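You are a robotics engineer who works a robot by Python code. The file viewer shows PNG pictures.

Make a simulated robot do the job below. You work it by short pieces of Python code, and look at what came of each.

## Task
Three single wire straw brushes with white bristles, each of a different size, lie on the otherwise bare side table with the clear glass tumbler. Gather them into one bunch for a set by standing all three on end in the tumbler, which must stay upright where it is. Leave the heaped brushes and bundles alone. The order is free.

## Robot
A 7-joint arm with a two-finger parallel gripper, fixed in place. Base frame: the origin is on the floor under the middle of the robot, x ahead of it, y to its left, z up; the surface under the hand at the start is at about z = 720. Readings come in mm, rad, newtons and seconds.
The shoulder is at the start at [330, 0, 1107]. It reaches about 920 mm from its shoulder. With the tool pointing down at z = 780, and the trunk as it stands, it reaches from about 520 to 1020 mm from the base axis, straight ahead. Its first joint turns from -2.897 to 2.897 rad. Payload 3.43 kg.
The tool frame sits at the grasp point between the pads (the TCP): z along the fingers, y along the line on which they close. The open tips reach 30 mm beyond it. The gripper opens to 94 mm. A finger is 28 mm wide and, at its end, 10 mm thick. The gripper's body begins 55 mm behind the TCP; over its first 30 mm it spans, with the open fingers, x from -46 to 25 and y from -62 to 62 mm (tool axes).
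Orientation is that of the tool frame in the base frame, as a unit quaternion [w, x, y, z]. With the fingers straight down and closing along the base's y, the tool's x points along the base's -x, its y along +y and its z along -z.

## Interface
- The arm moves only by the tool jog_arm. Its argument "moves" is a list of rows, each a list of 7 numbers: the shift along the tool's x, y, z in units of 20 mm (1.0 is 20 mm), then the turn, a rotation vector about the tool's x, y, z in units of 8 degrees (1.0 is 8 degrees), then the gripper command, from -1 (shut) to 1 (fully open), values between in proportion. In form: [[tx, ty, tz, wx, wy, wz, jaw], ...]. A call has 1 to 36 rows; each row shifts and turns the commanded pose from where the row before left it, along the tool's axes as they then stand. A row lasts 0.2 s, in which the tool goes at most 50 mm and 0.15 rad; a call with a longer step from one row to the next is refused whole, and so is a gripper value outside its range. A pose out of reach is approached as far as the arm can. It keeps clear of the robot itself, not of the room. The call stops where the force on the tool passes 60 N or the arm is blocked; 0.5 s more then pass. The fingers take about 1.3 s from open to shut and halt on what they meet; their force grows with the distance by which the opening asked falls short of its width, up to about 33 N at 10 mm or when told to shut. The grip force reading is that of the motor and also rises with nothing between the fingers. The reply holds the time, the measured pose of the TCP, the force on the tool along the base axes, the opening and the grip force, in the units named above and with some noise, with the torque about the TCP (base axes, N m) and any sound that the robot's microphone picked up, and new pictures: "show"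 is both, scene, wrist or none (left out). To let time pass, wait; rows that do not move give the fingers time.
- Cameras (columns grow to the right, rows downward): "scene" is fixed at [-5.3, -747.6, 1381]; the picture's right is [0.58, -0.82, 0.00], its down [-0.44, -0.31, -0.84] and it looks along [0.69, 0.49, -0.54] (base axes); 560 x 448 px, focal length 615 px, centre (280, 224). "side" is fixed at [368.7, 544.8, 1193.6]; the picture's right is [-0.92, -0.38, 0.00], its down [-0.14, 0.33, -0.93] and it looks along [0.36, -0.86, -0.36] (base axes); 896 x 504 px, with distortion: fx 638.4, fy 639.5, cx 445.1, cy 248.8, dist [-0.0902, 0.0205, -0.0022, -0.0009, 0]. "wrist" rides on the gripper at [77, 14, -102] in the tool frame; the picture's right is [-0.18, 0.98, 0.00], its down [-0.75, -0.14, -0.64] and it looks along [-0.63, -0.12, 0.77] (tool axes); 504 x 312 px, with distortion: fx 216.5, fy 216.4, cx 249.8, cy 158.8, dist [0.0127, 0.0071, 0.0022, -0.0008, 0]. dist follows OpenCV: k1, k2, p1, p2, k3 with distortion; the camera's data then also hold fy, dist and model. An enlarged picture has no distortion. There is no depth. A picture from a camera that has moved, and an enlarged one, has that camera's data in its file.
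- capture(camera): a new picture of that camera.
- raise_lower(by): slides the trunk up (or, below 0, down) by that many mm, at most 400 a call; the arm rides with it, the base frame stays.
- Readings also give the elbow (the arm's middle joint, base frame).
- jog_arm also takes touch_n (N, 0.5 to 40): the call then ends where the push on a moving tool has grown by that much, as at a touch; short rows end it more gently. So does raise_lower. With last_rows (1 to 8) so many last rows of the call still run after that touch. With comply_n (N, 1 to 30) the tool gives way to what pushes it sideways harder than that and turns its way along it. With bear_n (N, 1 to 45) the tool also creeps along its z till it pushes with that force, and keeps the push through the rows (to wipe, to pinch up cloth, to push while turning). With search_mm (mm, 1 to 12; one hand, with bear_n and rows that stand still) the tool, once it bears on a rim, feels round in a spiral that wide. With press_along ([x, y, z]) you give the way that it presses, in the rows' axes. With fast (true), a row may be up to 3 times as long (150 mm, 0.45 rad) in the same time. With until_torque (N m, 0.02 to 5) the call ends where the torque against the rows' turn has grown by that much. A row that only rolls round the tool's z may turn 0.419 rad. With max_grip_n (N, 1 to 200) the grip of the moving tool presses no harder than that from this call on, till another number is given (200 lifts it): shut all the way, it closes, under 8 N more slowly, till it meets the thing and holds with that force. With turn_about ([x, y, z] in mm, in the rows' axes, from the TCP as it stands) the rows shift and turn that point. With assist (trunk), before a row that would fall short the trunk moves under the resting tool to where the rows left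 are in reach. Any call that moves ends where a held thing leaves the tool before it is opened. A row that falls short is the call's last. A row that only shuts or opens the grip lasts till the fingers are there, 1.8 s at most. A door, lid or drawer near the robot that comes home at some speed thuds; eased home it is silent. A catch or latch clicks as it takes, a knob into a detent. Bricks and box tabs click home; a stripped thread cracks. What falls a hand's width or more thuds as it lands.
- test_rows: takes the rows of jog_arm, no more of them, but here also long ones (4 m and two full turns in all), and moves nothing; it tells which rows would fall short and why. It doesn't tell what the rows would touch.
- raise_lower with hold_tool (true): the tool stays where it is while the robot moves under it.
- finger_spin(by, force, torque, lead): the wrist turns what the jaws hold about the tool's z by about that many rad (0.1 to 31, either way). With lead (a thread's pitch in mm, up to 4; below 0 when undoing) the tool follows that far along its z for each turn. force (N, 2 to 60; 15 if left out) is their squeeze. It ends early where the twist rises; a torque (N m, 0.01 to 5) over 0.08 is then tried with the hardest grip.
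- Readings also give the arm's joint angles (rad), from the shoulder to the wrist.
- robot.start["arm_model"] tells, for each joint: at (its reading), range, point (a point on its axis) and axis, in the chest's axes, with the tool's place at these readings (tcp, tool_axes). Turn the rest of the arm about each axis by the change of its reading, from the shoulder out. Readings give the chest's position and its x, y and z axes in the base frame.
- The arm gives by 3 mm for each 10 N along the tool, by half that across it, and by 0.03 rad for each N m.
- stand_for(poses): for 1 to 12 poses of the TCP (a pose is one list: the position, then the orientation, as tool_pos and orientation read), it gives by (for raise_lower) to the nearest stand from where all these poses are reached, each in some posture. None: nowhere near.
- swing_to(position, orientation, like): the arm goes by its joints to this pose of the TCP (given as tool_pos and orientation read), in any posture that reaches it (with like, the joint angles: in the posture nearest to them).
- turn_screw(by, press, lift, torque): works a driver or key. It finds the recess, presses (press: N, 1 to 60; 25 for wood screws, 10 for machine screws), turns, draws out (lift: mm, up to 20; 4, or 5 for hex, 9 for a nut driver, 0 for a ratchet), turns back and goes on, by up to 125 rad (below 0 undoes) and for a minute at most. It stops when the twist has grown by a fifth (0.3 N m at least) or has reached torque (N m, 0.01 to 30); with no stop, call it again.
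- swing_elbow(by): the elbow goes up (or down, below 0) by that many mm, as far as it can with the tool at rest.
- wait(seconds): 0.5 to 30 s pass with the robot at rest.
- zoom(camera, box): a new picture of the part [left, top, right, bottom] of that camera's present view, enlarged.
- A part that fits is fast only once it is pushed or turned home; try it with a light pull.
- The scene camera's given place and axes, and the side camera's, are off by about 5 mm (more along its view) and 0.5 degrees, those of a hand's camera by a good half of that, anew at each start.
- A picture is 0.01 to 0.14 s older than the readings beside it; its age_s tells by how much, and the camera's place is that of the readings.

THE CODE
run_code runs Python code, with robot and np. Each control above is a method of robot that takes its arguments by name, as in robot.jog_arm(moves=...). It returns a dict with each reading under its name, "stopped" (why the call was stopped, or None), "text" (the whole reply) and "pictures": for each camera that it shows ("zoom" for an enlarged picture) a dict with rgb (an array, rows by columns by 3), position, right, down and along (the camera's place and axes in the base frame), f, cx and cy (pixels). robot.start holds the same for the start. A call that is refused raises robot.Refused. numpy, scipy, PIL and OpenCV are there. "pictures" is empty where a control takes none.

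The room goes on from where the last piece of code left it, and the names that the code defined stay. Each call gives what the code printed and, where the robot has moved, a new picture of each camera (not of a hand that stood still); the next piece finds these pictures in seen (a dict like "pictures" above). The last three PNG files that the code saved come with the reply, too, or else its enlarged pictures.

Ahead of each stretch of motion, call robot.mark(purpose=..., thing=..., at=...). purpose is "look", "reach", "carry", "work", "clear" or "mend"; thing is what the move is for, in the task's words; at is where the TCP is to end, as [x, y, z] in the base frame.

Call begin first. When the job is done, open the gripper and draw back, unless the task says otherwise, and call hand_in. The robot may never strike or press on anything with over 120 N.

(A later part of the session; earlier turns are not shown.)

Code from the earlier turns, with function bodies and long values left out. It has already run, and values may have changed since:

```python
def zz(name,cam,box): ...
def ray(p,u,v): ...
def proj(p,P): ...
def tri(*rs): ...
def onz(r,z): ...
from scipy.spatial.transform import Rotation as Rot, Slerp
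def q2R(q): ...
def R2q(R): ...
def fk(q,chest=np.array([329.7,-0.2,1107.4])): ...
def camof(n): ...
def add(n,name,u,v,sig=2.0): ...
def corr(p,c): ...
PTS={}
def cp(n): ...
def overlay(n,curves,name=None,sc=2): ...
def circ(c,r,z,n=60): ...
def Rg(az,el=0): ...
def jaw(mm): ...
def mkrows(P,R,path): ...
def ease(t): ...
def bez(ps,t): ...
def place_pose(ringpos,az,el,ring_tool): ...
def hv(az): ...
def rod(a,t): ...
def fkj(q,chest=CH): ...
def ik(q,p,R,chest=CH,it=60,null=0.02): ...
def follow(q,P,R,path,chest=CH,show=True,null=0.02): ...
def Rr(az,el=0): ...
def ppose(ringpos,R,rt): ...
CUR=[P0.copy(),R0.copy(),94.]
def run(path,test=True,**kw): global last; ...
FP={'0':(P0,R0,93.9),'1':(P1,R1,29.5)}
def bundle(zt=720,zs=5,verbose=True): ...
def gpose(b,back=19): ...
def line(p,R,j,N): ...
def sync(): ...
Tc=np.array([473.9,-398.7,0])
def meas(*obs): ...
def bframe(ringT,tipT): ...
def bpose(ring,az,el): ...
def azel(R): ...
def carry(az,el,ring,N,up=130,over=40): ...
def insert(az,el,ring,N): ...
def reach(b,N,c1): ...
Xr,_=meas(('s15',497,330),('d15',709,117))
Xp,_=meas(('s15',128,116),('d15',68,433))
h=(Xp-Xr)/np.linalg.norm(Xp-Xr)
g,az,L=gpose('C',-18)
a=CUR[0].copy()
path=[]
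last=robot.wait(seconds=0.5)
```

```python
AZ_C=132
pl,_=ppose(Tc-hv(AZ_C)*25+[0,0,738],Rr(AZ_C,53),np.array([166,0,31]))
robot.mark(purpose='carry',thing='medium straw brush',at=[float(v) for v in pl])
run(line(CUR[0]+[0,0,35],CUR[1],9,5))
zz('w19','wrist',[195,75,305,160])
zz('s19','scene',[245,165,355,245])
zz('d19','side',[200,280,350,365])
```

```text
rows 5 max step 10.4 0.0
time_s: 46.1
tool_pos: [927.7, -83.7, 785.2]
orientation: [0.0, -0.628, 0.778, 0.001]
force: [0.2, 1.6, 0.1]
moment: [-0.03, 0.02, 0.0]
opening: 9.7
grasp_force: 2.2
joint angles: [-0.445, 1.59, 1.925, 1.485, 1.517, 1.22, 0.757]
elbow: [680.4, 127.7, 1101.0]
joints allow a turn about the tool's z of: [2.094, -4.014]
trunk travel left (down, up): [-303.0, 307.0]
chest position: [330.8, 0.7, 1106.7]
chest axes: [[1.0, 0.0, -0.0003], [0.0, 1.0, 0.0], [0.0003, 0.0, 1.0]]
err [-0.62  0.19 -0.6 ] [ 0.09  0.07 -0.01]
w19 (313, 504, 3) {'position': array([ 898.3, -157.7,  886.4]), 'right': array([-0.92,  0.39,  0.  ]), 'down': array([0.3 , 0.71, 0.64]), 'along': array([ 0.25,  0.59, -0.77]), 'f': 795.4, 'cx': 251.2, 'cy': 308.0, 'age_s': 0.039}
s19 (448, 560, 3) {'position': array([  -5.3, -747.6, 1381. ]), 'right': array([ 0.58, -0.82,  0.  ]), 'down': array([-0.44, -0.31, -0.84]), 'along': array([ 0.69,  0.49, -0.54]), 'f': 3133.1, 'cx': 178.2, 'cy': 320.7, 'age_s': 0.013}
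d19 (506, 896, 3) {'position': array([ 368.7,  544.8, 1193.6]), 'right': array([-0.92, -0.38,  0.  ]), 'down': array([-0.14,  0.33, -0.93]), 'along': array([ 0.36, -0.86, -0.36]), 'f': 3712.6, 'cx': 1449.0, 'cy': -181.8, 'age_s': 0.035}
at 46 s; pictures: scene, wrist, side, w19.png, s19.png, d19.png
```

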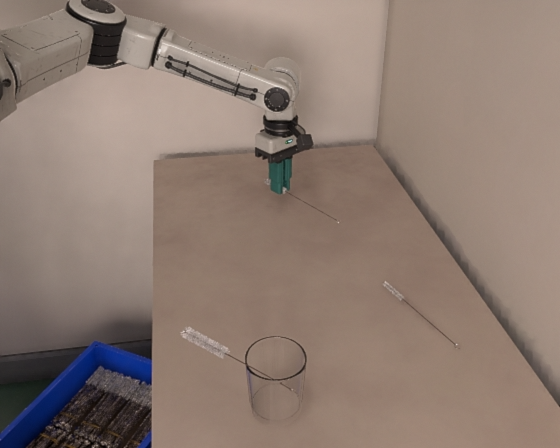

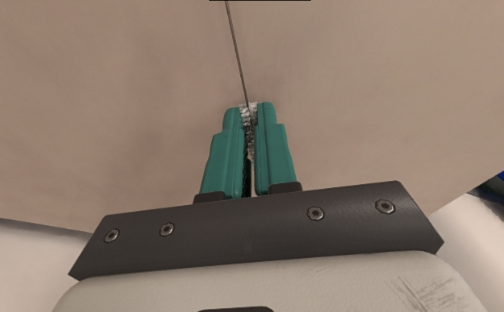

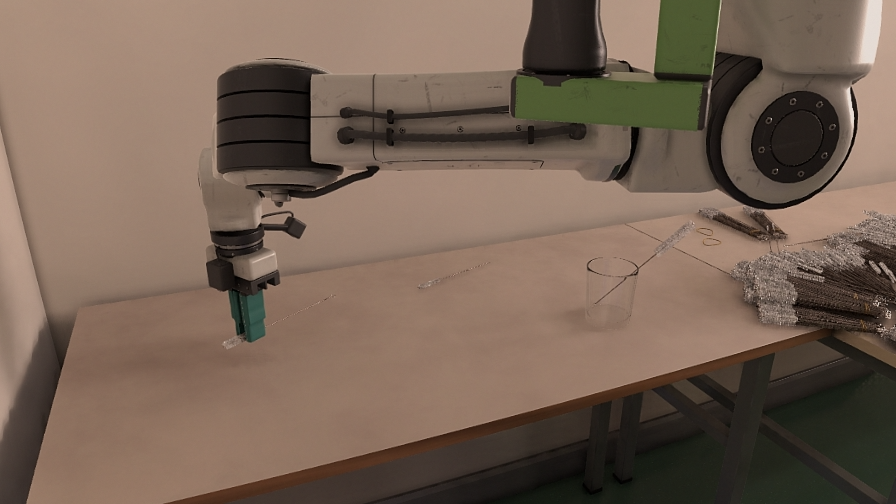

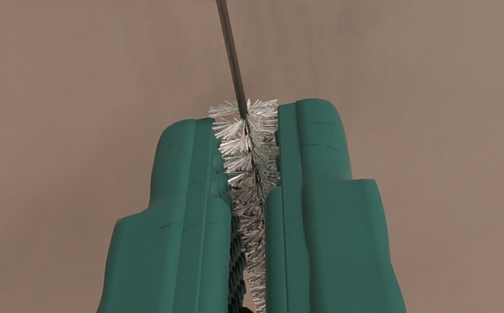

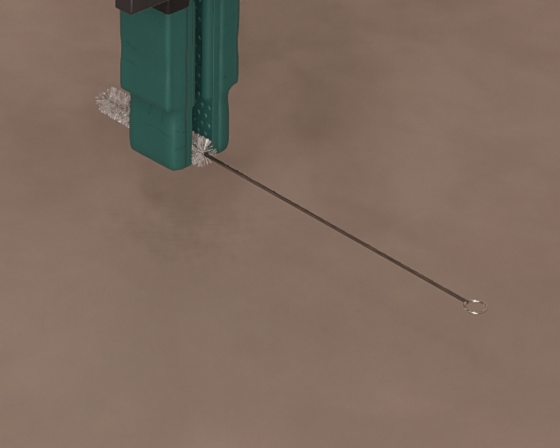

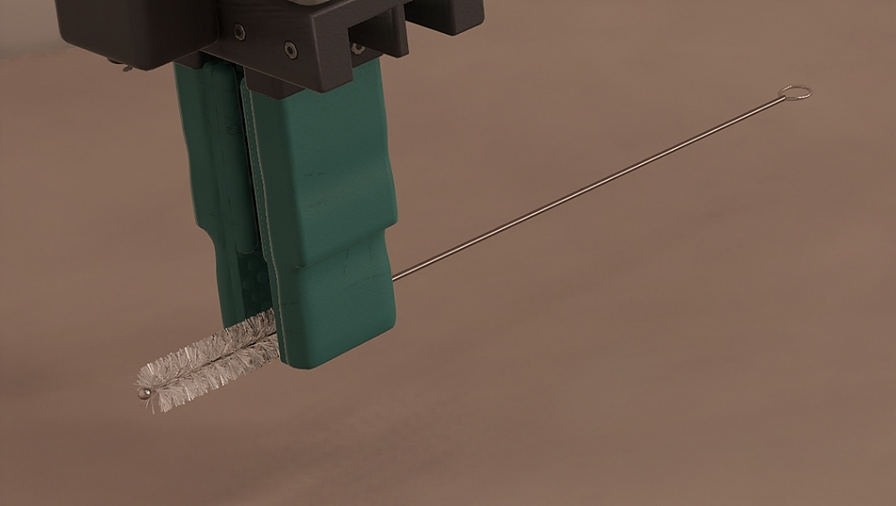

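```python
_,ringT=meas(('s19',475,306),('d19',795,93));_,tipT=meas(('s19',101,95),('d19',145,393));BF=bframe(ringT,tipT)
AZ_C=148;ringC=Tc+[26,3.5,737.5]
robot.mark(purpose='carry',thing='medium straw brush',at=[float(v) for v in bpose(ringC,AZ_C,56.5)[0]])
path=[(p,R,9) for p,R,_ in carry(AZ_C,63,Tc+[4,14,830],26,up=170,over=35)]
for p,R,_ in path[::3]+path[-1:]: print(p,'ring',p+R@ringT-Tc)
run(path)
zz('s20','scene',[170,200,350,430])
zz('d20','side',[540,190,720,340])
```

```text
[ 891.62 -247.33  754.73] [0.14 0.14] tool [167.6    0.7   30.26]
[936.89 -37.69 761.74] [0.2 0.2] tool [-46.89   0.69  23.52]
[928.3 -83.9 788. ] ring [419.26 150.92 757.73]
[924.51 -85.98 817.09] ring [427.52 147.11 784.74]
[900.2  -99.28 867.27] ring [426.61 135.21 822.09]
[ 839.92 -132.28  921.41] ring [394.55 115.81 847.21]
[ 745.4 -184.   965.5] ring [321.04  95.74 854.14]
[ 635.84 -243.97  991.81] ring [216.01  75.85 850.88]
[ 536.75 -298.2  1000.13] ring [111.2   51.98 844.2 ]
[ 467.16 -336.29  996.85] ring [ 38.07  28.43 836.09]
[ 434.54 -354.14  991.9 ] ring [  6.11  14.99 830.45]
[ 432.28 -355.38  991.45] ring [  4.  14. 830.]
rows 26 max step 42.9 0.116
time_s: 51.7
tool_pos: [432.5, -354.3, 990.8]
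orientation: [-0.14, 0.828, -0.237, -0.489]
force: [0.5, -0.9, 0.4]
moment: [-0.01, 0.01, 0.01]
opening: 9.7
grasp_force: 2.1
joint angles: [0.326, 1.922, 1.81, 1.77, 0.204, 1.531, -1.258]
elbow: [648.8, -147.1, 1228.4]
joints allow a turn about the tool's z of: [5.061, -0.698]
trunk travel left (down, up): [-303.0, 307.0]
chest position: [331.8, -0.1, 1107.8]
chest axes: [[1.0, 0.0, -0.0002], [0.0, 1.0, 0.0], [0.0002, 0.0, 1.0]]
err [ 0.22  1.08 -0.65] [-0.03 -0.06  0.05]
s20 (448, 560, 3) {'position': array([  -5.3, -747.6, 1381. ]), 'right': array([ 0.58, -0.82,  0.  ]), 'down': array([-0.44, -0.31, -0.84]), 'along': array([ 0.69,  0.49, -0.54]), 'f': 1198.8, 'cx': 319.0, 'cy': 46.7, 'age_s': 0.024}
d20 (506, 896, 3) {'position': array([ 368.7,  544.8, 1193.6]), 'right': array([-0.92, -0.38,  0.  ]), 'down': array([-0.14,  0.33, -0.93]), 'along': array([ 0.36, -0.86, -0.36]), 'f': 2114.9, 'cx': -174.6, 'cy': 196.8, 'age_s': 0.046}
at 52 s; pictures: scene, wrist, side, s20.png, d20.png
```

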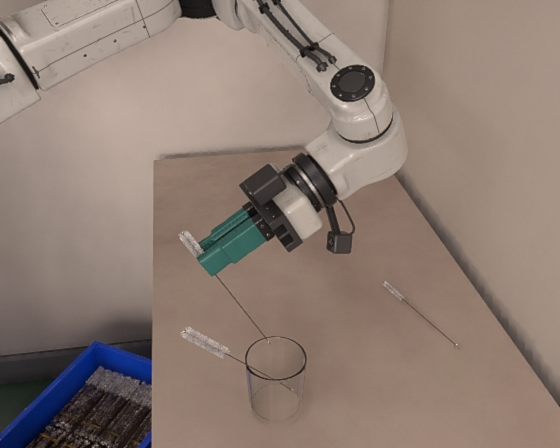

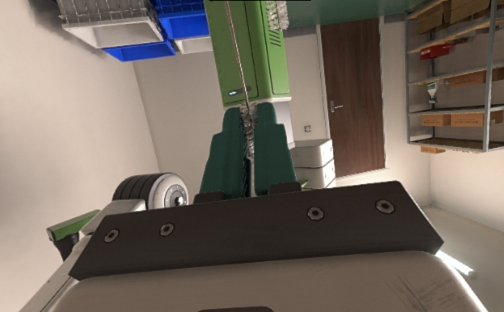

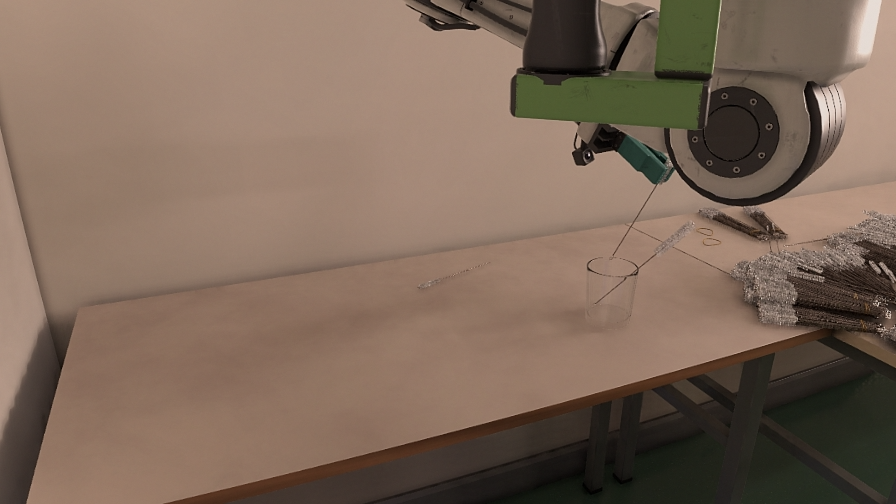

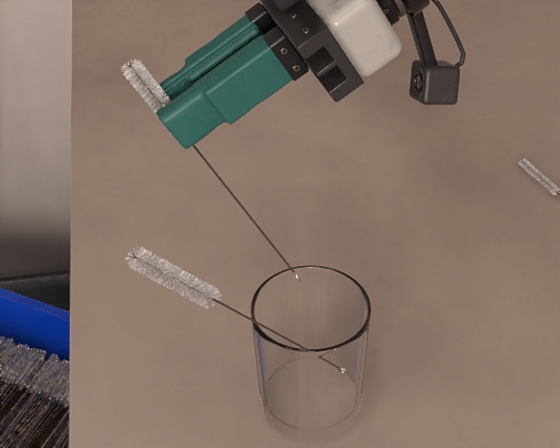

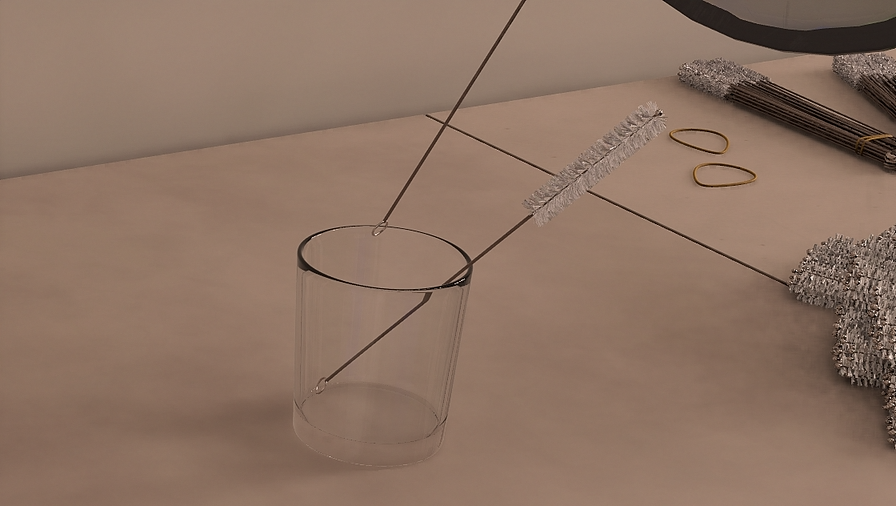

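```python
X,Xt=meas(('s20',297,276),('d20',380,228))
if np.linalg.norm(Xt-ringT)<5:
    ringT=(Xt+ringT)/2;BF=bframe(ringT,tipT)
    run(insert(AZ_C,57,ringC+[-0.8,0,0.3],13))
    zz('s21','scene',[170,270,350,430])
    zz('d21','side',[540,205,720,340])
    zz('w21','wrist',[120,0,400,180])
```

```text
[ 476.11 -385.41  830.56] [0.11 0.11] tool [166.14   3.33  30.54]
rows 13 max step 11.4 0.016
time_s: 54.5
tool_pos: [440.5, -355.2, 892.5]
orientation: [-0.127, 0.852, -0.243, -0.446]
force: [-0.3, -0.3, -0.2]
moment: [0.01, -0.01, 0.01]
opening: 9.7
grasp_force: 1.9
joint angles: [0.368, 1.822, 1.951, 1.794, 0.401, 1.375, -1.196]
elbow: [656.5, -162.9, 1188.2]
joints allow a turn about the tool's z of: [4.887, -1.745]
trunk travel left (down, up): [-303.0, 307.0]
chest position: [331.8, -0.2, 1107.4]
chest axes: [[1.0, 0.0, -0.0002], [0.0, 1.0, 0.0001], [0.0002, -0.0001, 1.0]]
err [0.58 1.86 0.37] [-0.21  0.25 -0.03]
s21 (448, 560, 3) {'position': array([  -5.3, -747.6, 1381. ]), 'right': array([ 0.58, -0.82,  0.  ]), 'down': array([-0.44, -0.31, -0.84]), 'along': array([ 0.69,  0.49, -0.54]), 'f': 1723.2, 'cx': 336.0, 'cy': -128.8, 'age_s': 0.013}
d21 (506, 896, 3) {'position': array([ 368.7,  544.8, 1193.6]), 'right': array([-0.92, -0.38,  0.  ]), 'down': array([-0.14,  0.33, -0.93]), 'along': array([ 0.36, -0.86, -0.36]), 'f': 2348.5, 'cx': -243.3, 'cy': 162.7, 'age_s': 0.035}
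w21 (313, 504, 3) {'position': array([ 541.9, -435.5,  887.7]), 'right': array([-0.61, -0.78,  0.15]), 'down': array([0.16, 0.07, 0.98]), 'along': array([-0.78,  0.62,  0.08]), 'f': 377.4, 'cx': 234.1, 'cy': 275.5, 'age_s': 0.039}
at 55 s; pictures: scene, wrist, side, s21.png, d21.png, w21.png
```

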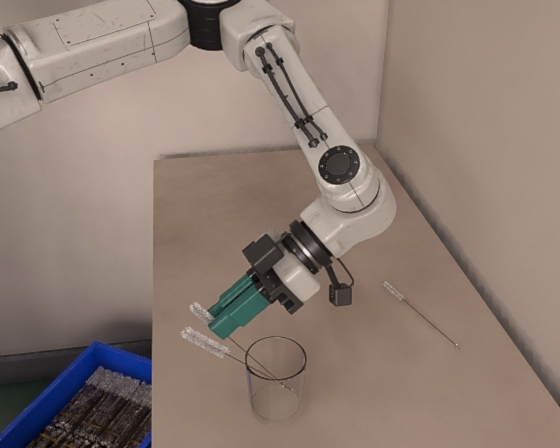

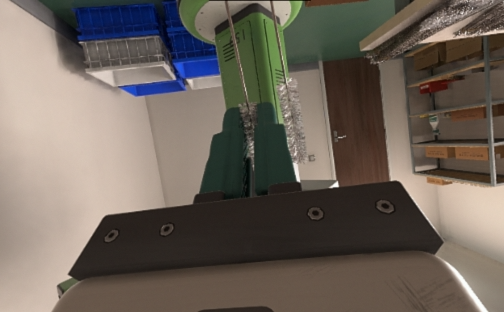

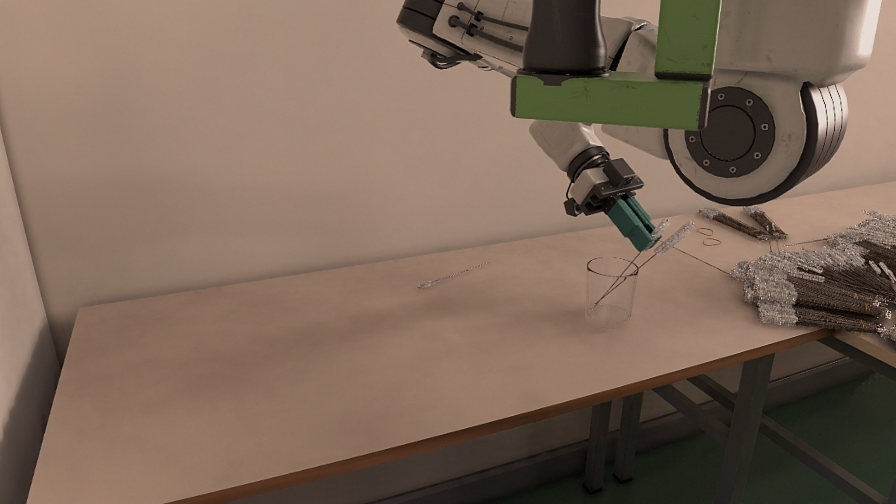

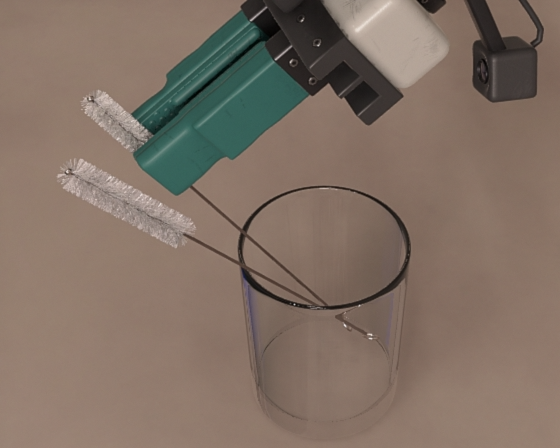

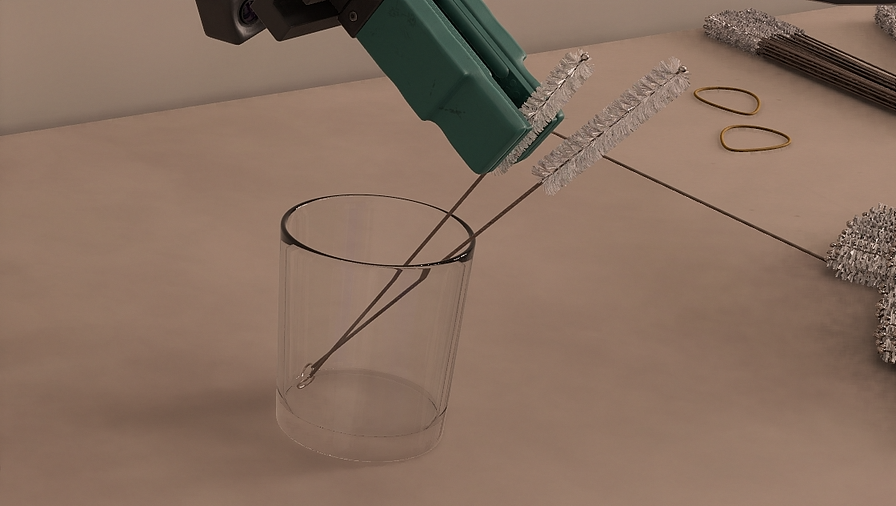

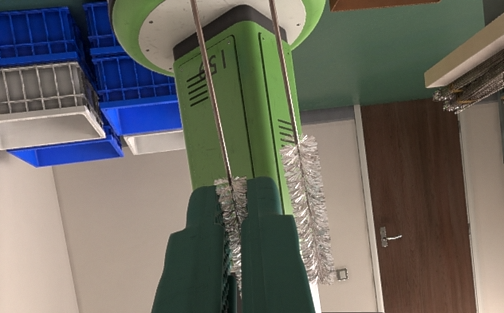

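```python
X,_=meas(('s21',346,319),('d21',305,381));print(X-Tc)
robot.mark(purpose='clear',thing='medium straw brush',at=[float(v) for v in CUR[0]-CUR[1][:,2]*40+[0,0,15]])
run([(CUR[0],CUR[1],22)],test=False)
zz('s22','scene',[170,270,350,430])
zz('d22','side',[540,205,720,340])
```

```text
[ 498.42 -393.01  738.91] [0.7 0.7] tool [165.62   1.53  30.72]
[ 24.52   5.69 738.91]
rows 1 max step 0.0 0.0
time_s: 55.3
tool_pos: [440.5, -355.0, 892.6]
orientation: [-0.129, 0.853, -0.242, -0.444]
force: [0.3, -0.3, 0.6]
mean force: [-0.35, -0.03, 0.05]
moment: [-0.04, 0.02, 0.03]
opening: 21.9
grasp_force: 0.1
joint angles: [0.37, 1.824, 1.953, 1.796, 0.403, 1.375, -1.201]
elbow: [655.0, -166.7, 1188.8]
joints allow a turn about the tool's z of: [4.887, -1.745]
trunk travel left (down, up): [-303.0, 307.0]
chest position: [331.8, -0.2, 1107.4]
chest axes: [[1.0, 0.0, -0.0002], [0.0, 1.0, 0.0001], [0.0002, -0.0001, 1.0]]
err [0.58 2.06 0.47] [-0.04 -0.07 -0.04]
s22 (448, 560, 3) {'position': array([  -5.3, -747.6, 1381. ]), 'right': array([ 0.58, -0.82,  0.  ]), 'down': array([-0.44, -0.31, -0.84]), 'along': array([ 0.69,  0.49, -0.54]), 'f': 1723.2, 'cx': 336.0, 'cy': -128.8, 'age_s': 0.014}
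d22 (506, 896, 3) {'position': array([ 368.7,  544.8, 1193.6]), 'right': array([-0.92, -0.38,  0.  ]), 'down': array([-0.14,  0.33, -0.93]), 'along': array([ 0.36, -0.86, -0.36]), 'f': 2348.5, 'cx': -243.3, 'cy': 162.7, 'age_s': 0.037}
at 55 s; pictures: scene, wrist, side, s22.png, d22.png
```

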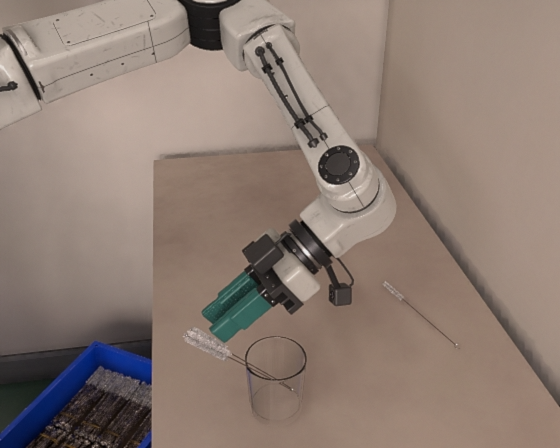

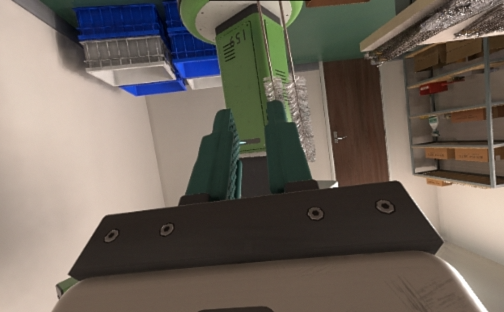

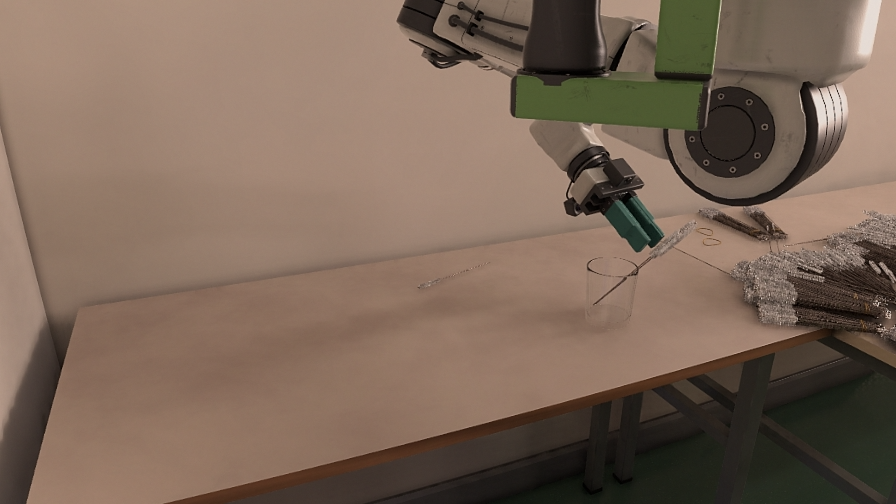

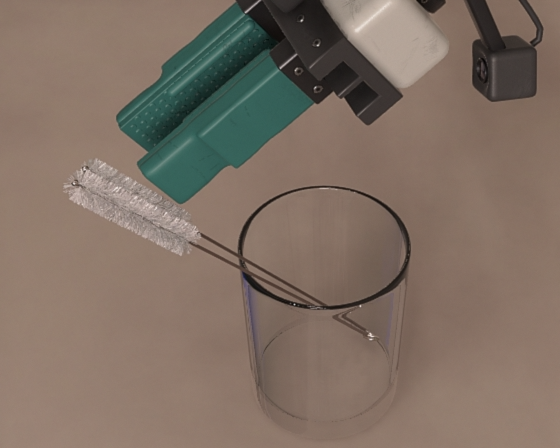

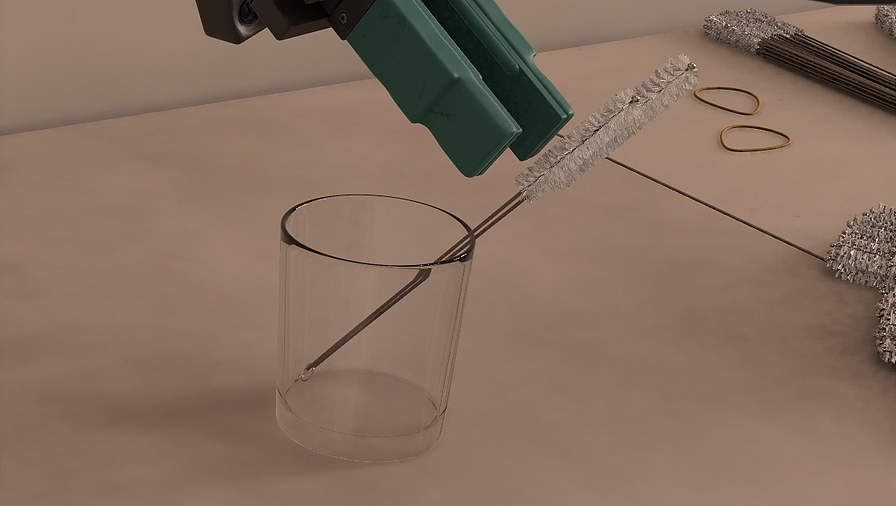

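```python
run(line(CUR[0]-CUR[1][:,2]*40+[0,0,15],CUR[1],22,4))
g,az,L=gpose('B',-18);g[2]=750.3;pre=g+[0,0,25];rv=Rot.from_matrix(CUR[1].T@Rr(az)).as_rotvec();path=[];N=21
for i in range(1,N+1):
    t=ease(i/N)
    path.append((bez([CUR[0],CUR[0]+[90,-30,30],pre+[0,0,170],pre],t),CUR[1]@Rot.from_rotvec(rv*ease(min(1,i/N*1.1))).as_matrix(),22))
robot.mark(purpose='reach',thing='small straw brush',at=[float(v) for v in g])
run(path)
zz('w23','wrist',[175,70,335,195])
zz('s23','scene',[360,255,480,365])
zz('d23','side',[385,235,535,320])
```

```text
rows 4 max step 17.2 0.0
time_s: 56.5
tool_pos: [467.5, -373.2, 930.9]
orientation: [-0.128, 0.853, -0.242, -0.443]
force: [-0.9, -0.1, -0.2]
moment: [-0.01, 0.02, 0.0]
opening: 21.9
grasp_force: 0.0
joint angles: [0.367, 1.859, 1.902, 1.691, 0.363, 1.501, -1.194]
elbow: [654.9, -162.8, 1198.8]
joints allow a turn about the tool's z of: [4.712, -1.396]
trunk travel left (down, up): [-303.0, 307.0]
chest position: [331.8, -0.2, 1107.4]
chest axes: [[1.0, 0.0, -0.0002], [0.0, 1.0, 0.0001], [0.0002, -0.0001, 1.0]]
err [-0.26  1.26  0.92] [-0.16 -0.14  0.  ]
rows 21 max step 31.3 0.132
time_s: 61.1
tool_pos: [791.4, -422.2, 774.6]
orientation: [0.001, -0.542, 0.841, -0.001]
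force: [0.4, -0.4, 0.0]
moment: [0.0, 0.0, 0.0]
opening: 21.9
grasp_force: 0.0
joint angles: [0.213, 1.548, 1.915, 1.349, 1.518, 1.23, 0.438]
elbow: [684.6, -111.8, 1085.6]
joints allow a turn about the tool's z of: [2.443, -3.491]
trunk travel left (down, up): [-303.0, 307.0]
chest position: [330.8, 1.3, 1106.9]
chest axes: [[1.0, 0.0, -0.0002], [0.0, 1.0, 0.0], [0.0002, 0.0, 1.0]]
err [ 0.06  0.57 -0.7 ] [-0.03 -0.16  0.09]
w23 (313, 504, 3) {'position': array([ 746. , -487. ,  874.9]), 'right': array([-0.82,  0.57, -0.  ]), 'down': array([0.44, 0.63, 0.64]), 'along': array([ 0.37,  0.53, -0.77]), 'f': 541.4, 'cx': 238.8, 'cy': 222.2, 'age_s': 0.019}
s23 (448, 560, 3) {'position': array([  -5.3, -747.6, 1381. ]), 'right': array([ 0.58, -0.82,  0.  ]), 'down': array([-0.44, -0.31, -0.84]), 'along': array([ 0.69,  0.49, -0.54]), 'f': 2506.5, 'cx': -290.2, 'cy': -126.3, 'age_s': 0.026}
d23 (506, 896, 3) {'position': array([ 368.7,  544.8, 1193.6]), 'right': array([-0.92, -0.38,  0.  ]), 'down': array([-0.14,  0.33, -0.93]), 'along': array([ 0.36, -0.86, -0.36]), 'f': 3788.2, 'cx': 358.9, 'cy': 81.7, 'age_s': 0.048}
at 61 s; pictures: scene, wrist, side, w23.png, s23.png, d23.png
```

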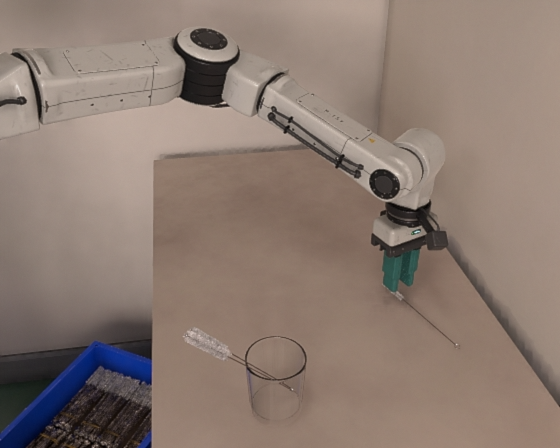

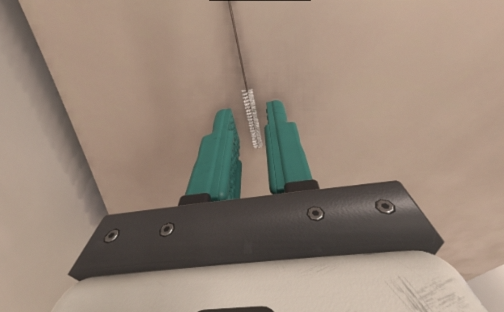

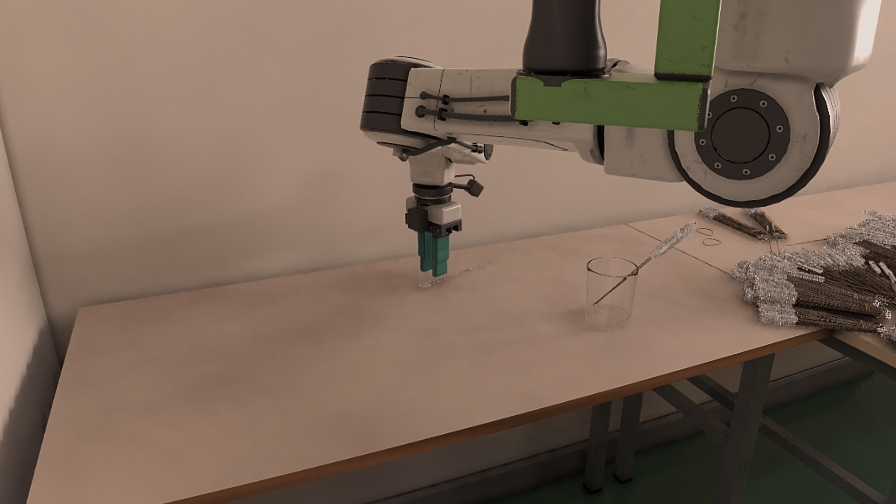

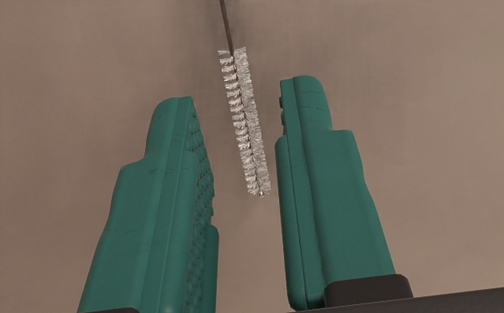

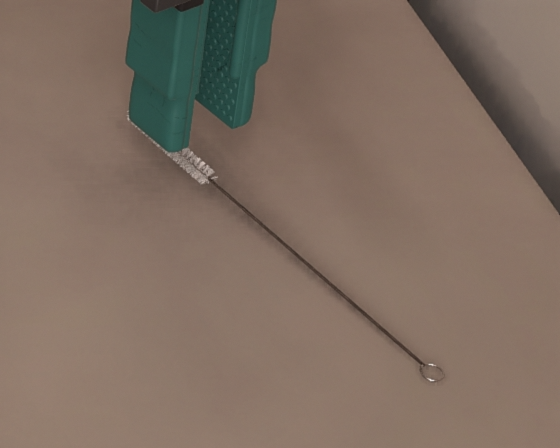

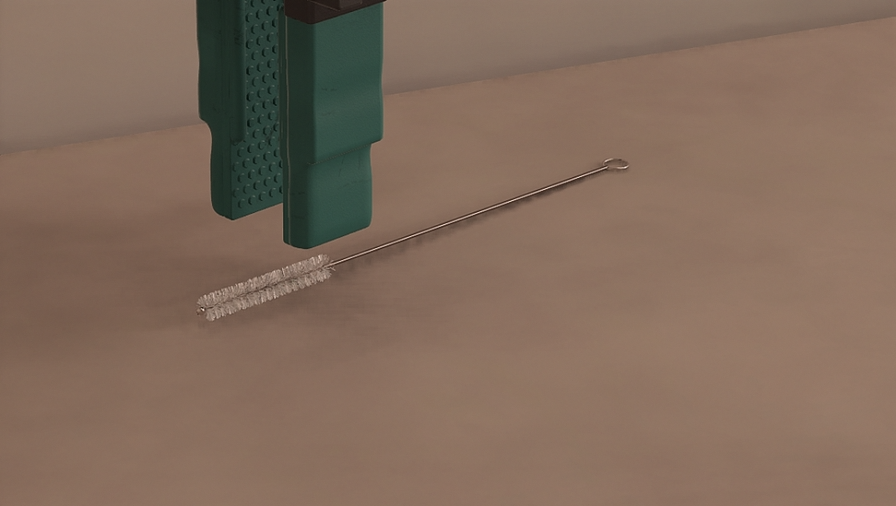

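```python
FP['23']=(np.array(last['tool_pos']),q2R(last['orientation']),21.9)
for n,k,u,v in [('d23','F--23',232,220),('d23','F-+23',284,241),('s23','F+-23',233,128)]: add(n,k,u,v,2.5)
add('w23','B_neck',232,53,2);add('w23','B_tip',261,193,2)
bundle()
for k in ['B_ring','B_neck','B_tip']: print(k,FP['23'][1].T@(PTS[k]-FP['23'][0]))
g,az,L=gpose('B',-18);g[2]=PTS['B_ring'][2]-0.8+30+1.0;print(g,az)
run(line(g,Rr(az),18,4),touch_n=3)
if not last['stopped'] and last['tool_pos'][2]<g[2]+0.7:
    run([(CUR[0],CUR[1],6.05)],test=False)
zz('w24','wrist',[195,75,305,160])
zz('d24','side',[385,235,535,320])
```

```text
scene [-4.22 -3.55 11.06] [ 0.66  0.06 -0.18]
side [ 5.26  2.14 -1.67] [-0.02 -0.23  0.3 ]
wrist [-1.65 -1.23  1.04] [-0.31 -0.16 -0.04]
padoff,table [  1.09 719.48] [0.2  0.48] cost 20.86021629321261
A_neck [ 651.65 -273.39  725.11] [0.57 0.53 0.73]
A_ring [ 517.58 -197.12  720.3 ] [0.48 0.72 0.47]
A_tip [ 717.46 -310.63  727.58] [1.14 0.84 1.11]
B_neck [ 785.57 -437.93  723.5 ] [0.58 0.57 0.89]
B_ring [ 732.47 -555.56  720.25] [0.75 0.82 0.55]
B_tip [ 806.97 -390.99  723.83] [0.65 0.69 0.8 ]
C_neck [897.46 -89.05 725.58] [0.73 0.72 0.79]
C_ring [ 874.18 -235.62  720.29] [0.55 0.57 0.46]
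C_tip [908.45 -24.28 726.54] [1.11 1.01 0.99]
T_floor [ 475.04 -399.02  730.24] [1.23 1.56 1.45]
T_rim [ 474.49 -398.14  810.73] [0.57 0.68 0.65]
res scene F++1 [-3.35  0.67]
B_ring [145.83  -1.27  54.27]
B_neck [16.77 -1.05 51.09]
B_tip [-34.82  -1.14  50.8 ]
[ 792.98 -421.53  750.45] 65.70235691180883
rows 4 max step 8.6 0.001
time_s: 62.6
tool_pos: [792.9, -421.7, 750.2]
orientation: [0.0, -0.542, 0.841, 0.0]
force: [1.0, 0.3, 0.6]
moment: [0.04, -0.02, -0.04]
opening: 17.5
grasp_force: 0.1
joint angles: [0.223, 1.511, 1.934, 1.316, 1.538, 1.204, 0.452]
elbow: [682.7, -116.6, 1071.5]
joints allow a turn about the tool's z of: [2.443, -3.491]
trunk travel left (down, up): [-303.0, 307.0]
chest position: [330.9, 1.2, 1106.9]
chest axes: [[1.0, 0.0, -0.0002], [0.0, 1.0, 0.0001], [0.0002, -0.0001, 1.0]]
err [-0.08 -0.17 -0.25] [ 0.  -0.  -0.1]
rows 1 max step 0.0 0.0
time_s: 63.3
tool_pos: [792.3, -420.9, 750.7]
orientation: [0.0, -0.542, 0.841, 0.0]
force: [-0.1, -0.2, -0.2]
mean force: [0.18, -0.12, 0.24]
moment: [0.0, 0.0, 0.01]
opening: 6.6
grasp_force: 2.9
joint angles: [0.223, 1.511, 1.932, 1.316, 1.536, 1.206, 0.452]
elbow: [681.1, -116.9, 1073.9]
joints allow a turn about the tool's z of: [2.443, -3.491]
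trunk travel left (down, up): [-303.0, 307.0]
chest position: [330.8, 1.2, 1106.9]
chest axes: [[1.0, 0.0, -0.0002], [0.0, 1.0, 0.0001], [0.0002, -0.0001, 1.0]]
err [-0.68  0.63  0.25] [ 0.  -0.  -0.1]
w24 (313, 504, 3) {'position': array([ 748.2, -485.2,  853.1]), 'right': array([-0.82,  0.57, -0.  ]), 'down': array([0.44, 0.63, 0.64]), 'along': array([ 0.37,  0.53, -0.77]), 'f': 795.4, 'cx': 251.2, 'cy': 308.0, 'age_s': 0.02}
d24 (506, 896, 3) {'position': array([ 368.7,  544.8, 1193.6]), 'right': array([-0.92, -0.38,  0.  ]), 'down': array([-0.14,  0.33, -0.93]), 'along': array([ 0.36, -0.86, -0.36]), 'f': 3788.2, 'cx': 358.9, 'cy': 81.7, 'age_s': 0.049}
at 63 s; pictures: scene, wrist, side, w24.png, d24.png
```

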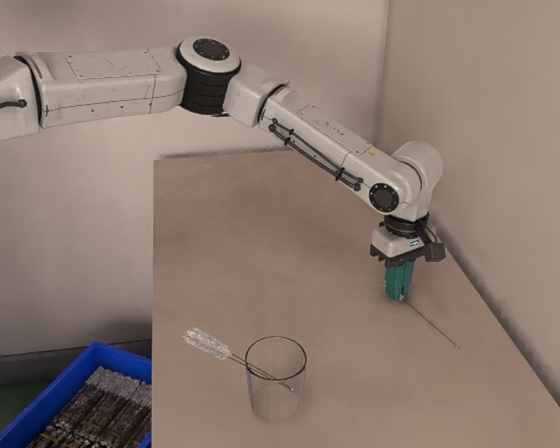

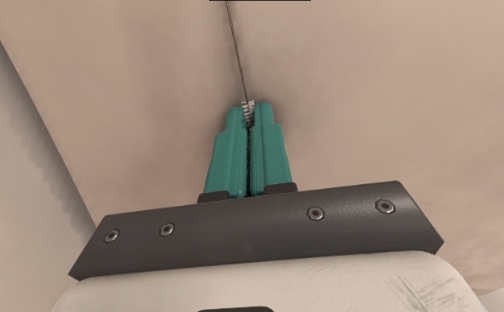

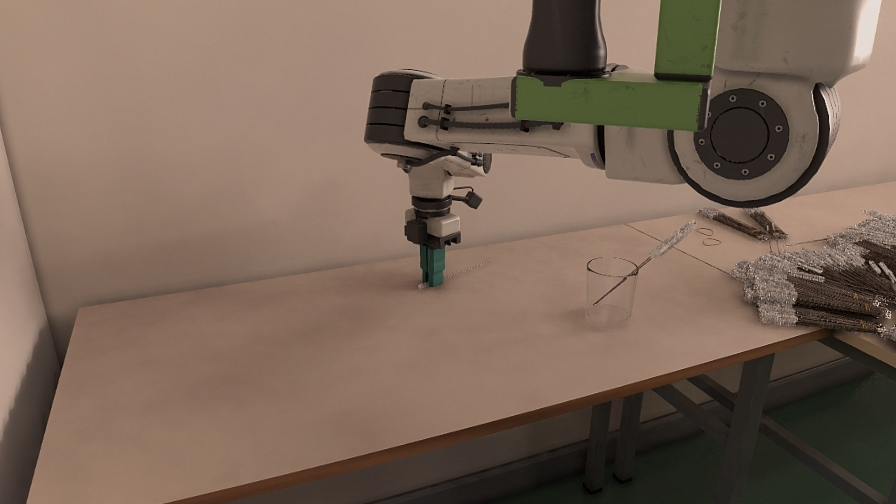

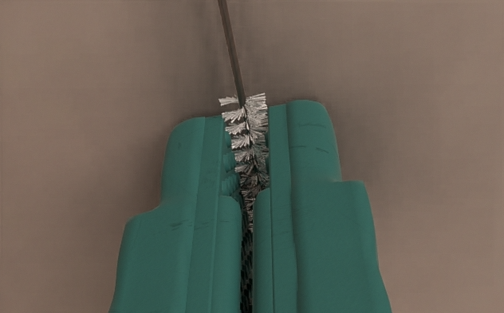

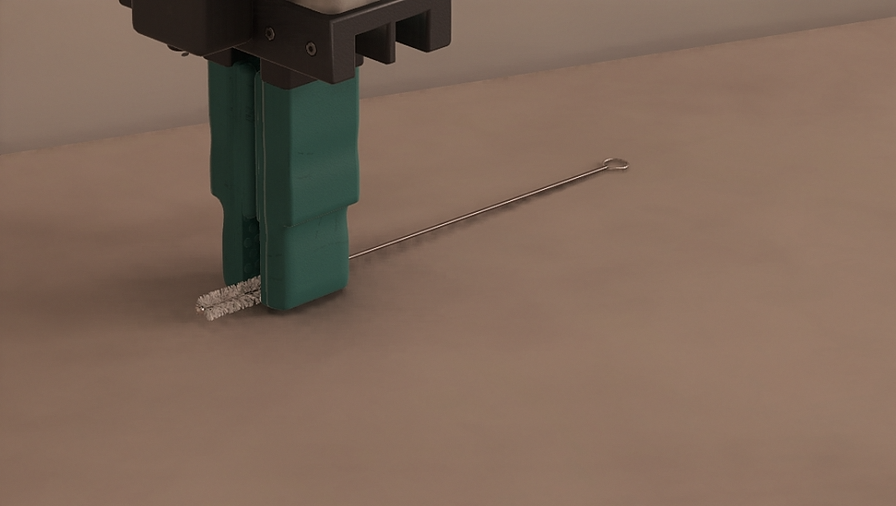

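```python
Tc=np.array([474.6,-398.3,0])
pl,_=ppose(Tc+[25,4,738],Rr(148,55),np.array([147,0,30.5]))
robot.mark(purpose='carry',thing='small straw brush',at=[float(v) for v in pl])
run(line(CUR[0]+[0,0,35],CUR[1],6.05,5))
zz('w25','wrist',[195,75,305,160])
zz('s25','scene',[360,245,480,355])
zz('d25','side',[385,220,535,305])
```

```text
rows 5 max step 10.4 0.0
time_s: 64.6
tool_pos: [793.3, -420.8, 785.4]
orientation: [-0.001, -0.542, 0.841, -0.001]
force: [-0.1, 0.8, 0.2]
moment: [0.02, -0.04, -0.03]
opening: 6.6
grasp_force: 2.6
joint angles: [0.202, 1.566, 1.904, 1.363, 1.506, 1.243, 0.44]
elbow: [687.0, -112.2, 1094.9]
joints allow a turn about the tool's z of: [2.443, -3.491]
trunk travel left (down, up): [-303.0, 307.0]
chest position: [330.8, 1.2, 1107.0]
chest axes: [[1.0, 0.0, -0.0002], [0.0, 1.0, 0.0001], [0.0002, -0.0001, 1.0]]
err [ 0.32  0.73 -0.05] [-0.16  0.03 -0.1 ]
w25 (313, 504, 3) {'position': array([ 749.6, -485.9,  886.1]), 'right': array([-0.82,  0.57, -0.  ]), 'down': array([0.44, 0.63, 0.64]), 'along': array([ 0.37,  0.52, -0.77]), 'f': 795.4, 'cx': 251.2, 'cy': 308.0, 'age_s': 0.026}
s25 (448, 560, 3) {'position': array([  -5.3, -747.6, 1381. ]), 'right': array([ 0.58, -0.82,  0.  ]), 'down': array([-0.44, -0.31, -0.84]), 'along': array([ 0.69,  0.49, -0.54]), 'f': 2506.5, 'cx': -290.2, 'cy': -85.5, 'age_s': 0.033}
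d25 (506, 896, 3) {'position': array([ 368.7,  544.8, 1193.6]), 'right': array([-0.92, -0.38,  0.  ]), 'down': array([-0.14,  0.33, -0.93]), 'along': array([ 0.36, -0.86, -0.36]), 'f': 3792.1, 'cx': 358.7, 'cy': 171.0, 'age_s': 0.022}
at 65 s; pictures: scene, wrist, side, w25.png, s25.png, d25.png
```

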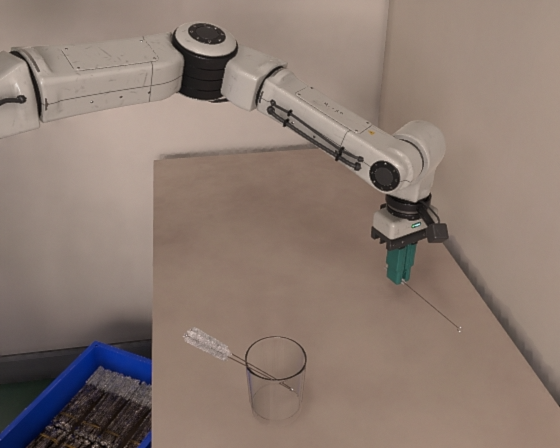

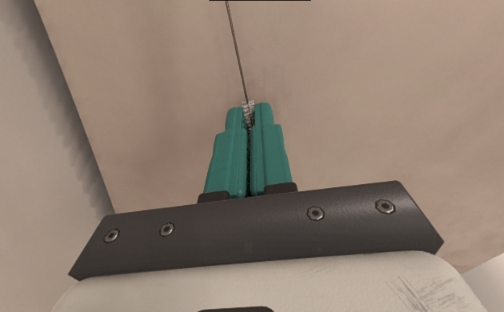

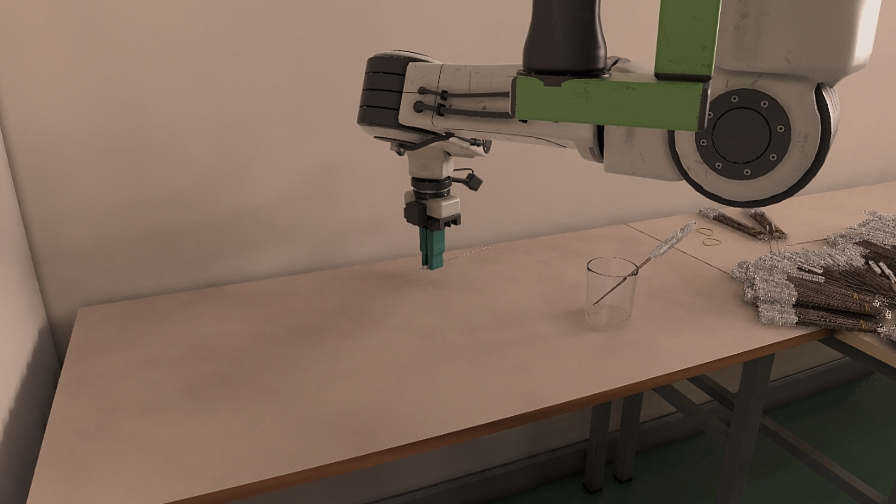

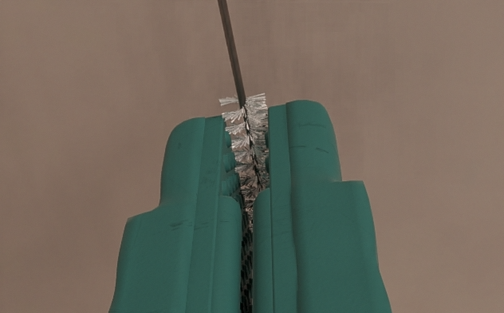

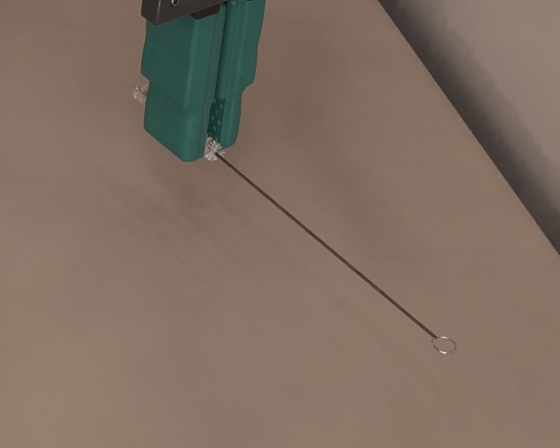

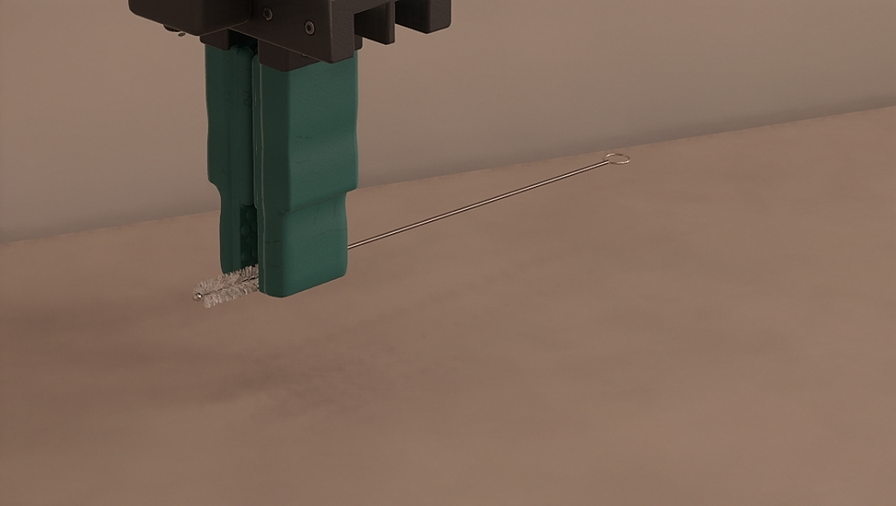

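```python
zz('s26','scene',[175,315,320,428])
zz('d26','side',[560,212,720,335])
```

```text
s26 (448, 560, 3) {'position': array([  -5.3, -747.6, 1381. ]), 'right': array([ 0.58, -0.82,  0.  ]), 'down': array([-0.44, -0.31, -0.84]), 'along': array([ 0.69,  0.49, -0.54]), 'f': 2376.9, 'cx': 405.5, 'cy': -345.7, 'age_s': 0.033}
d26 (506, 896, 3) {'position': array([ 368.7,  544.8, 1193.6]), 'right': array([-0.92, -0.38,  0.  ]), 'down': array([-0.14,  0.33, -0.93]), 'along': array([ 0.36, -0.86, -0.36]), 'f': 2578.0, 'cx': -351.3, 'cy': 149.9, 'age_s': 0.022}
at 65 s; pictures: s26.png, d26.png
```

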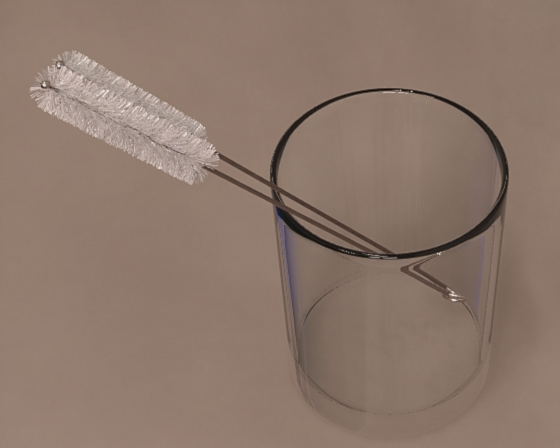

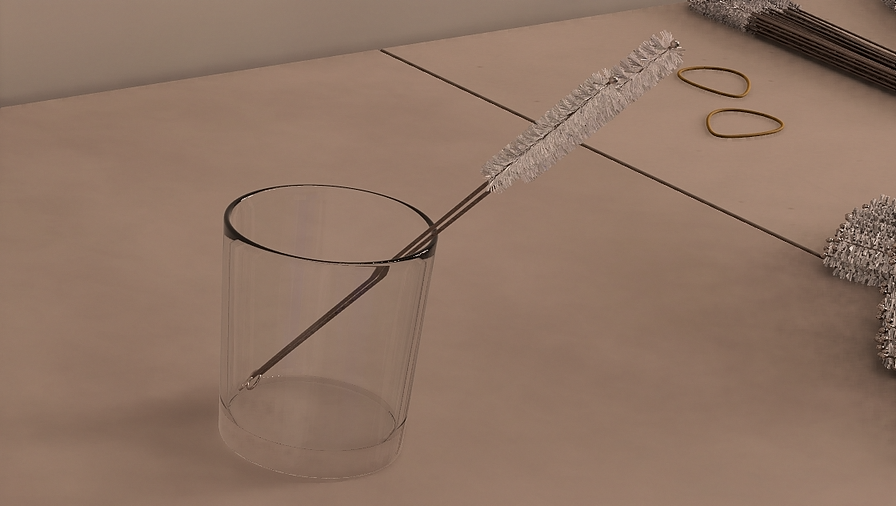

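```python
_,ringT=meas(('s25',444,345),('d25',618,158));_,tipT=meas(('s25',137,89),('d25',197,296));BF=bframe(ringT,tipT)
for r_,t_ in [((('s26',454,295),('d26',254,380)),(('s26',46,85),('d26',675,44))),((('s26',447,289),('d26',249,383)),(('s26',60,63),('d26',614,81)))]:
    X,_=meas(*r_);Y,_=meas(*t_);print(X-Tc,np.linalg.norm(Y-X),np.degrees(np.arcsin((Y-X)[2]/np.linalg.norm(Y-X))),np.degrees(np.arctan2((Y-X)[1],(Y-X)[0])))
```

```text
[ 732.2  -554.78  754.04] [0.1 0.1] tool [147.16   0.32  31.77]
[ 806.86 -390.2   757.57] [0.43 0.43] tool [-33.55   0.3   27.74]
[ 500.27 -407.59  736.1 ] [0.33 0.33] tool [108.88 272.34  49.43]
[ 362.31 -356.83  910.73] [0.18 0.18] tool [ 120.12  418.85 -125.24]
[ 25.67  -9.29 736.1 ] 228.2592185358124 49.90818513871925 159.7984173318655
[ 501.44 -403.91  736.07] [0.12 0.12] tool [105.05 272.8   49.45]
[ 380.14 -344.52  899.38] [0.58 0.58] tool [ 101.52  407.71 -113.94]
[ 26.84  -5.61 736.07] 211.9194216167464 50.40846559336383 153.91439516743011
at 65 s; pictures: none, as the robot has not moved
```

```python
AZ_B=149;ringB=Tc+[25,3.8,737.0]
path=[(p,R,6.05) for p,R,_ in carry(AZ_B,63,Tc+[4,14,830],25,up=170,over=40)]
for p,R,_ in path[::3]: print(p,'ring',p+R@ringT-Tc)
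run(path)
zz('s27','scene',[170,220,350,430])
zz('d27','side',[540,190,720,340])
```

```text
[ 792.96 -421.53  787.83] ring [ 258.43 -157.64  756.05]
[ 789.87 -421.01  818.88] ring [ 268.22 -161.65  784.98]
[ 770.33 -417.72  870.93] ring [ 274.6  -160.96  824.17]
[ 722.92 -409.72  924.29] ring [ 259.45 -141.67  849.61]
[ 650.77 -397.56  964.1 ] ring [211.51 -98.07 856.14]
[ 570.5  -384.03  983.83] ring [136.97 -46.29 852.25]
[ 501.94 -372.48  985.76] ring [ 64.05  -8.94 843.95]
[ 458.06 -365.08  978.95] ring [ 18.36   9.03 834.51]
[ 442.98 -362.54  974.65] ring [  4.  14. 830.]
rows 25 max step 28.7 0.13
time_s: 69.9
tool_pos: [444.4, -360.8, 972.6]
orientation: [-0.139, 0.827, -0.231, -0.493]
force: [0.8, -0.3, -0.4]
moment: [-0.01, 0.04, -0.02]
opening: 6.6
grasp_force: 2.9
joint angles: [0.356, 1.916, 1.883, 1.719, 0.199, 1.538, -1.203]
elbow: [648.0, -157.4, 1221.6]
joints allow a turn about the tool's z of: [4.887, -0.873]
trunk travel left (down, up): [-303.0, 307.0]
chest position: [330.8, 1.3, 1107.3]
chest axes: [[1.0, 0.0, -0.0002], [0.0, 1.0, 0.0], [0.0002, 0.0, 1.0]]
err [ 1.42  1.74 -2.05] [ 0.06 -0.14 -0.29]
s27 (448, 560, 3) {'position': array([  -5.3, -747.6, 1381. ]), 'right': array([ 0.58, -0.82,  0.  ]), 'down': array([-0.44, -0.31, -0.84]), 'along': array([ 0.69,  0.49, -0.54]), 'f': 1312.9, 'cx': 322.7, 'cy': 8.5, 'age_s': 0.043}
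d27 (506, 896, 3) {'position': array([ 368.7,  544.8, 1193.6]), 'right': array([-0.92, -0.38,  0.  ]), 'down': array([-0.14,  0.33, -0.93]), 'along': array([ 0.36, -0.86, -0.36]), 'f': 2114.9, 'cx': -174.6, 'cy': 196.8, 'age_s': 0.032}
at 70 s; pictures: scene, wrist, side, s27.png, d27.png
```

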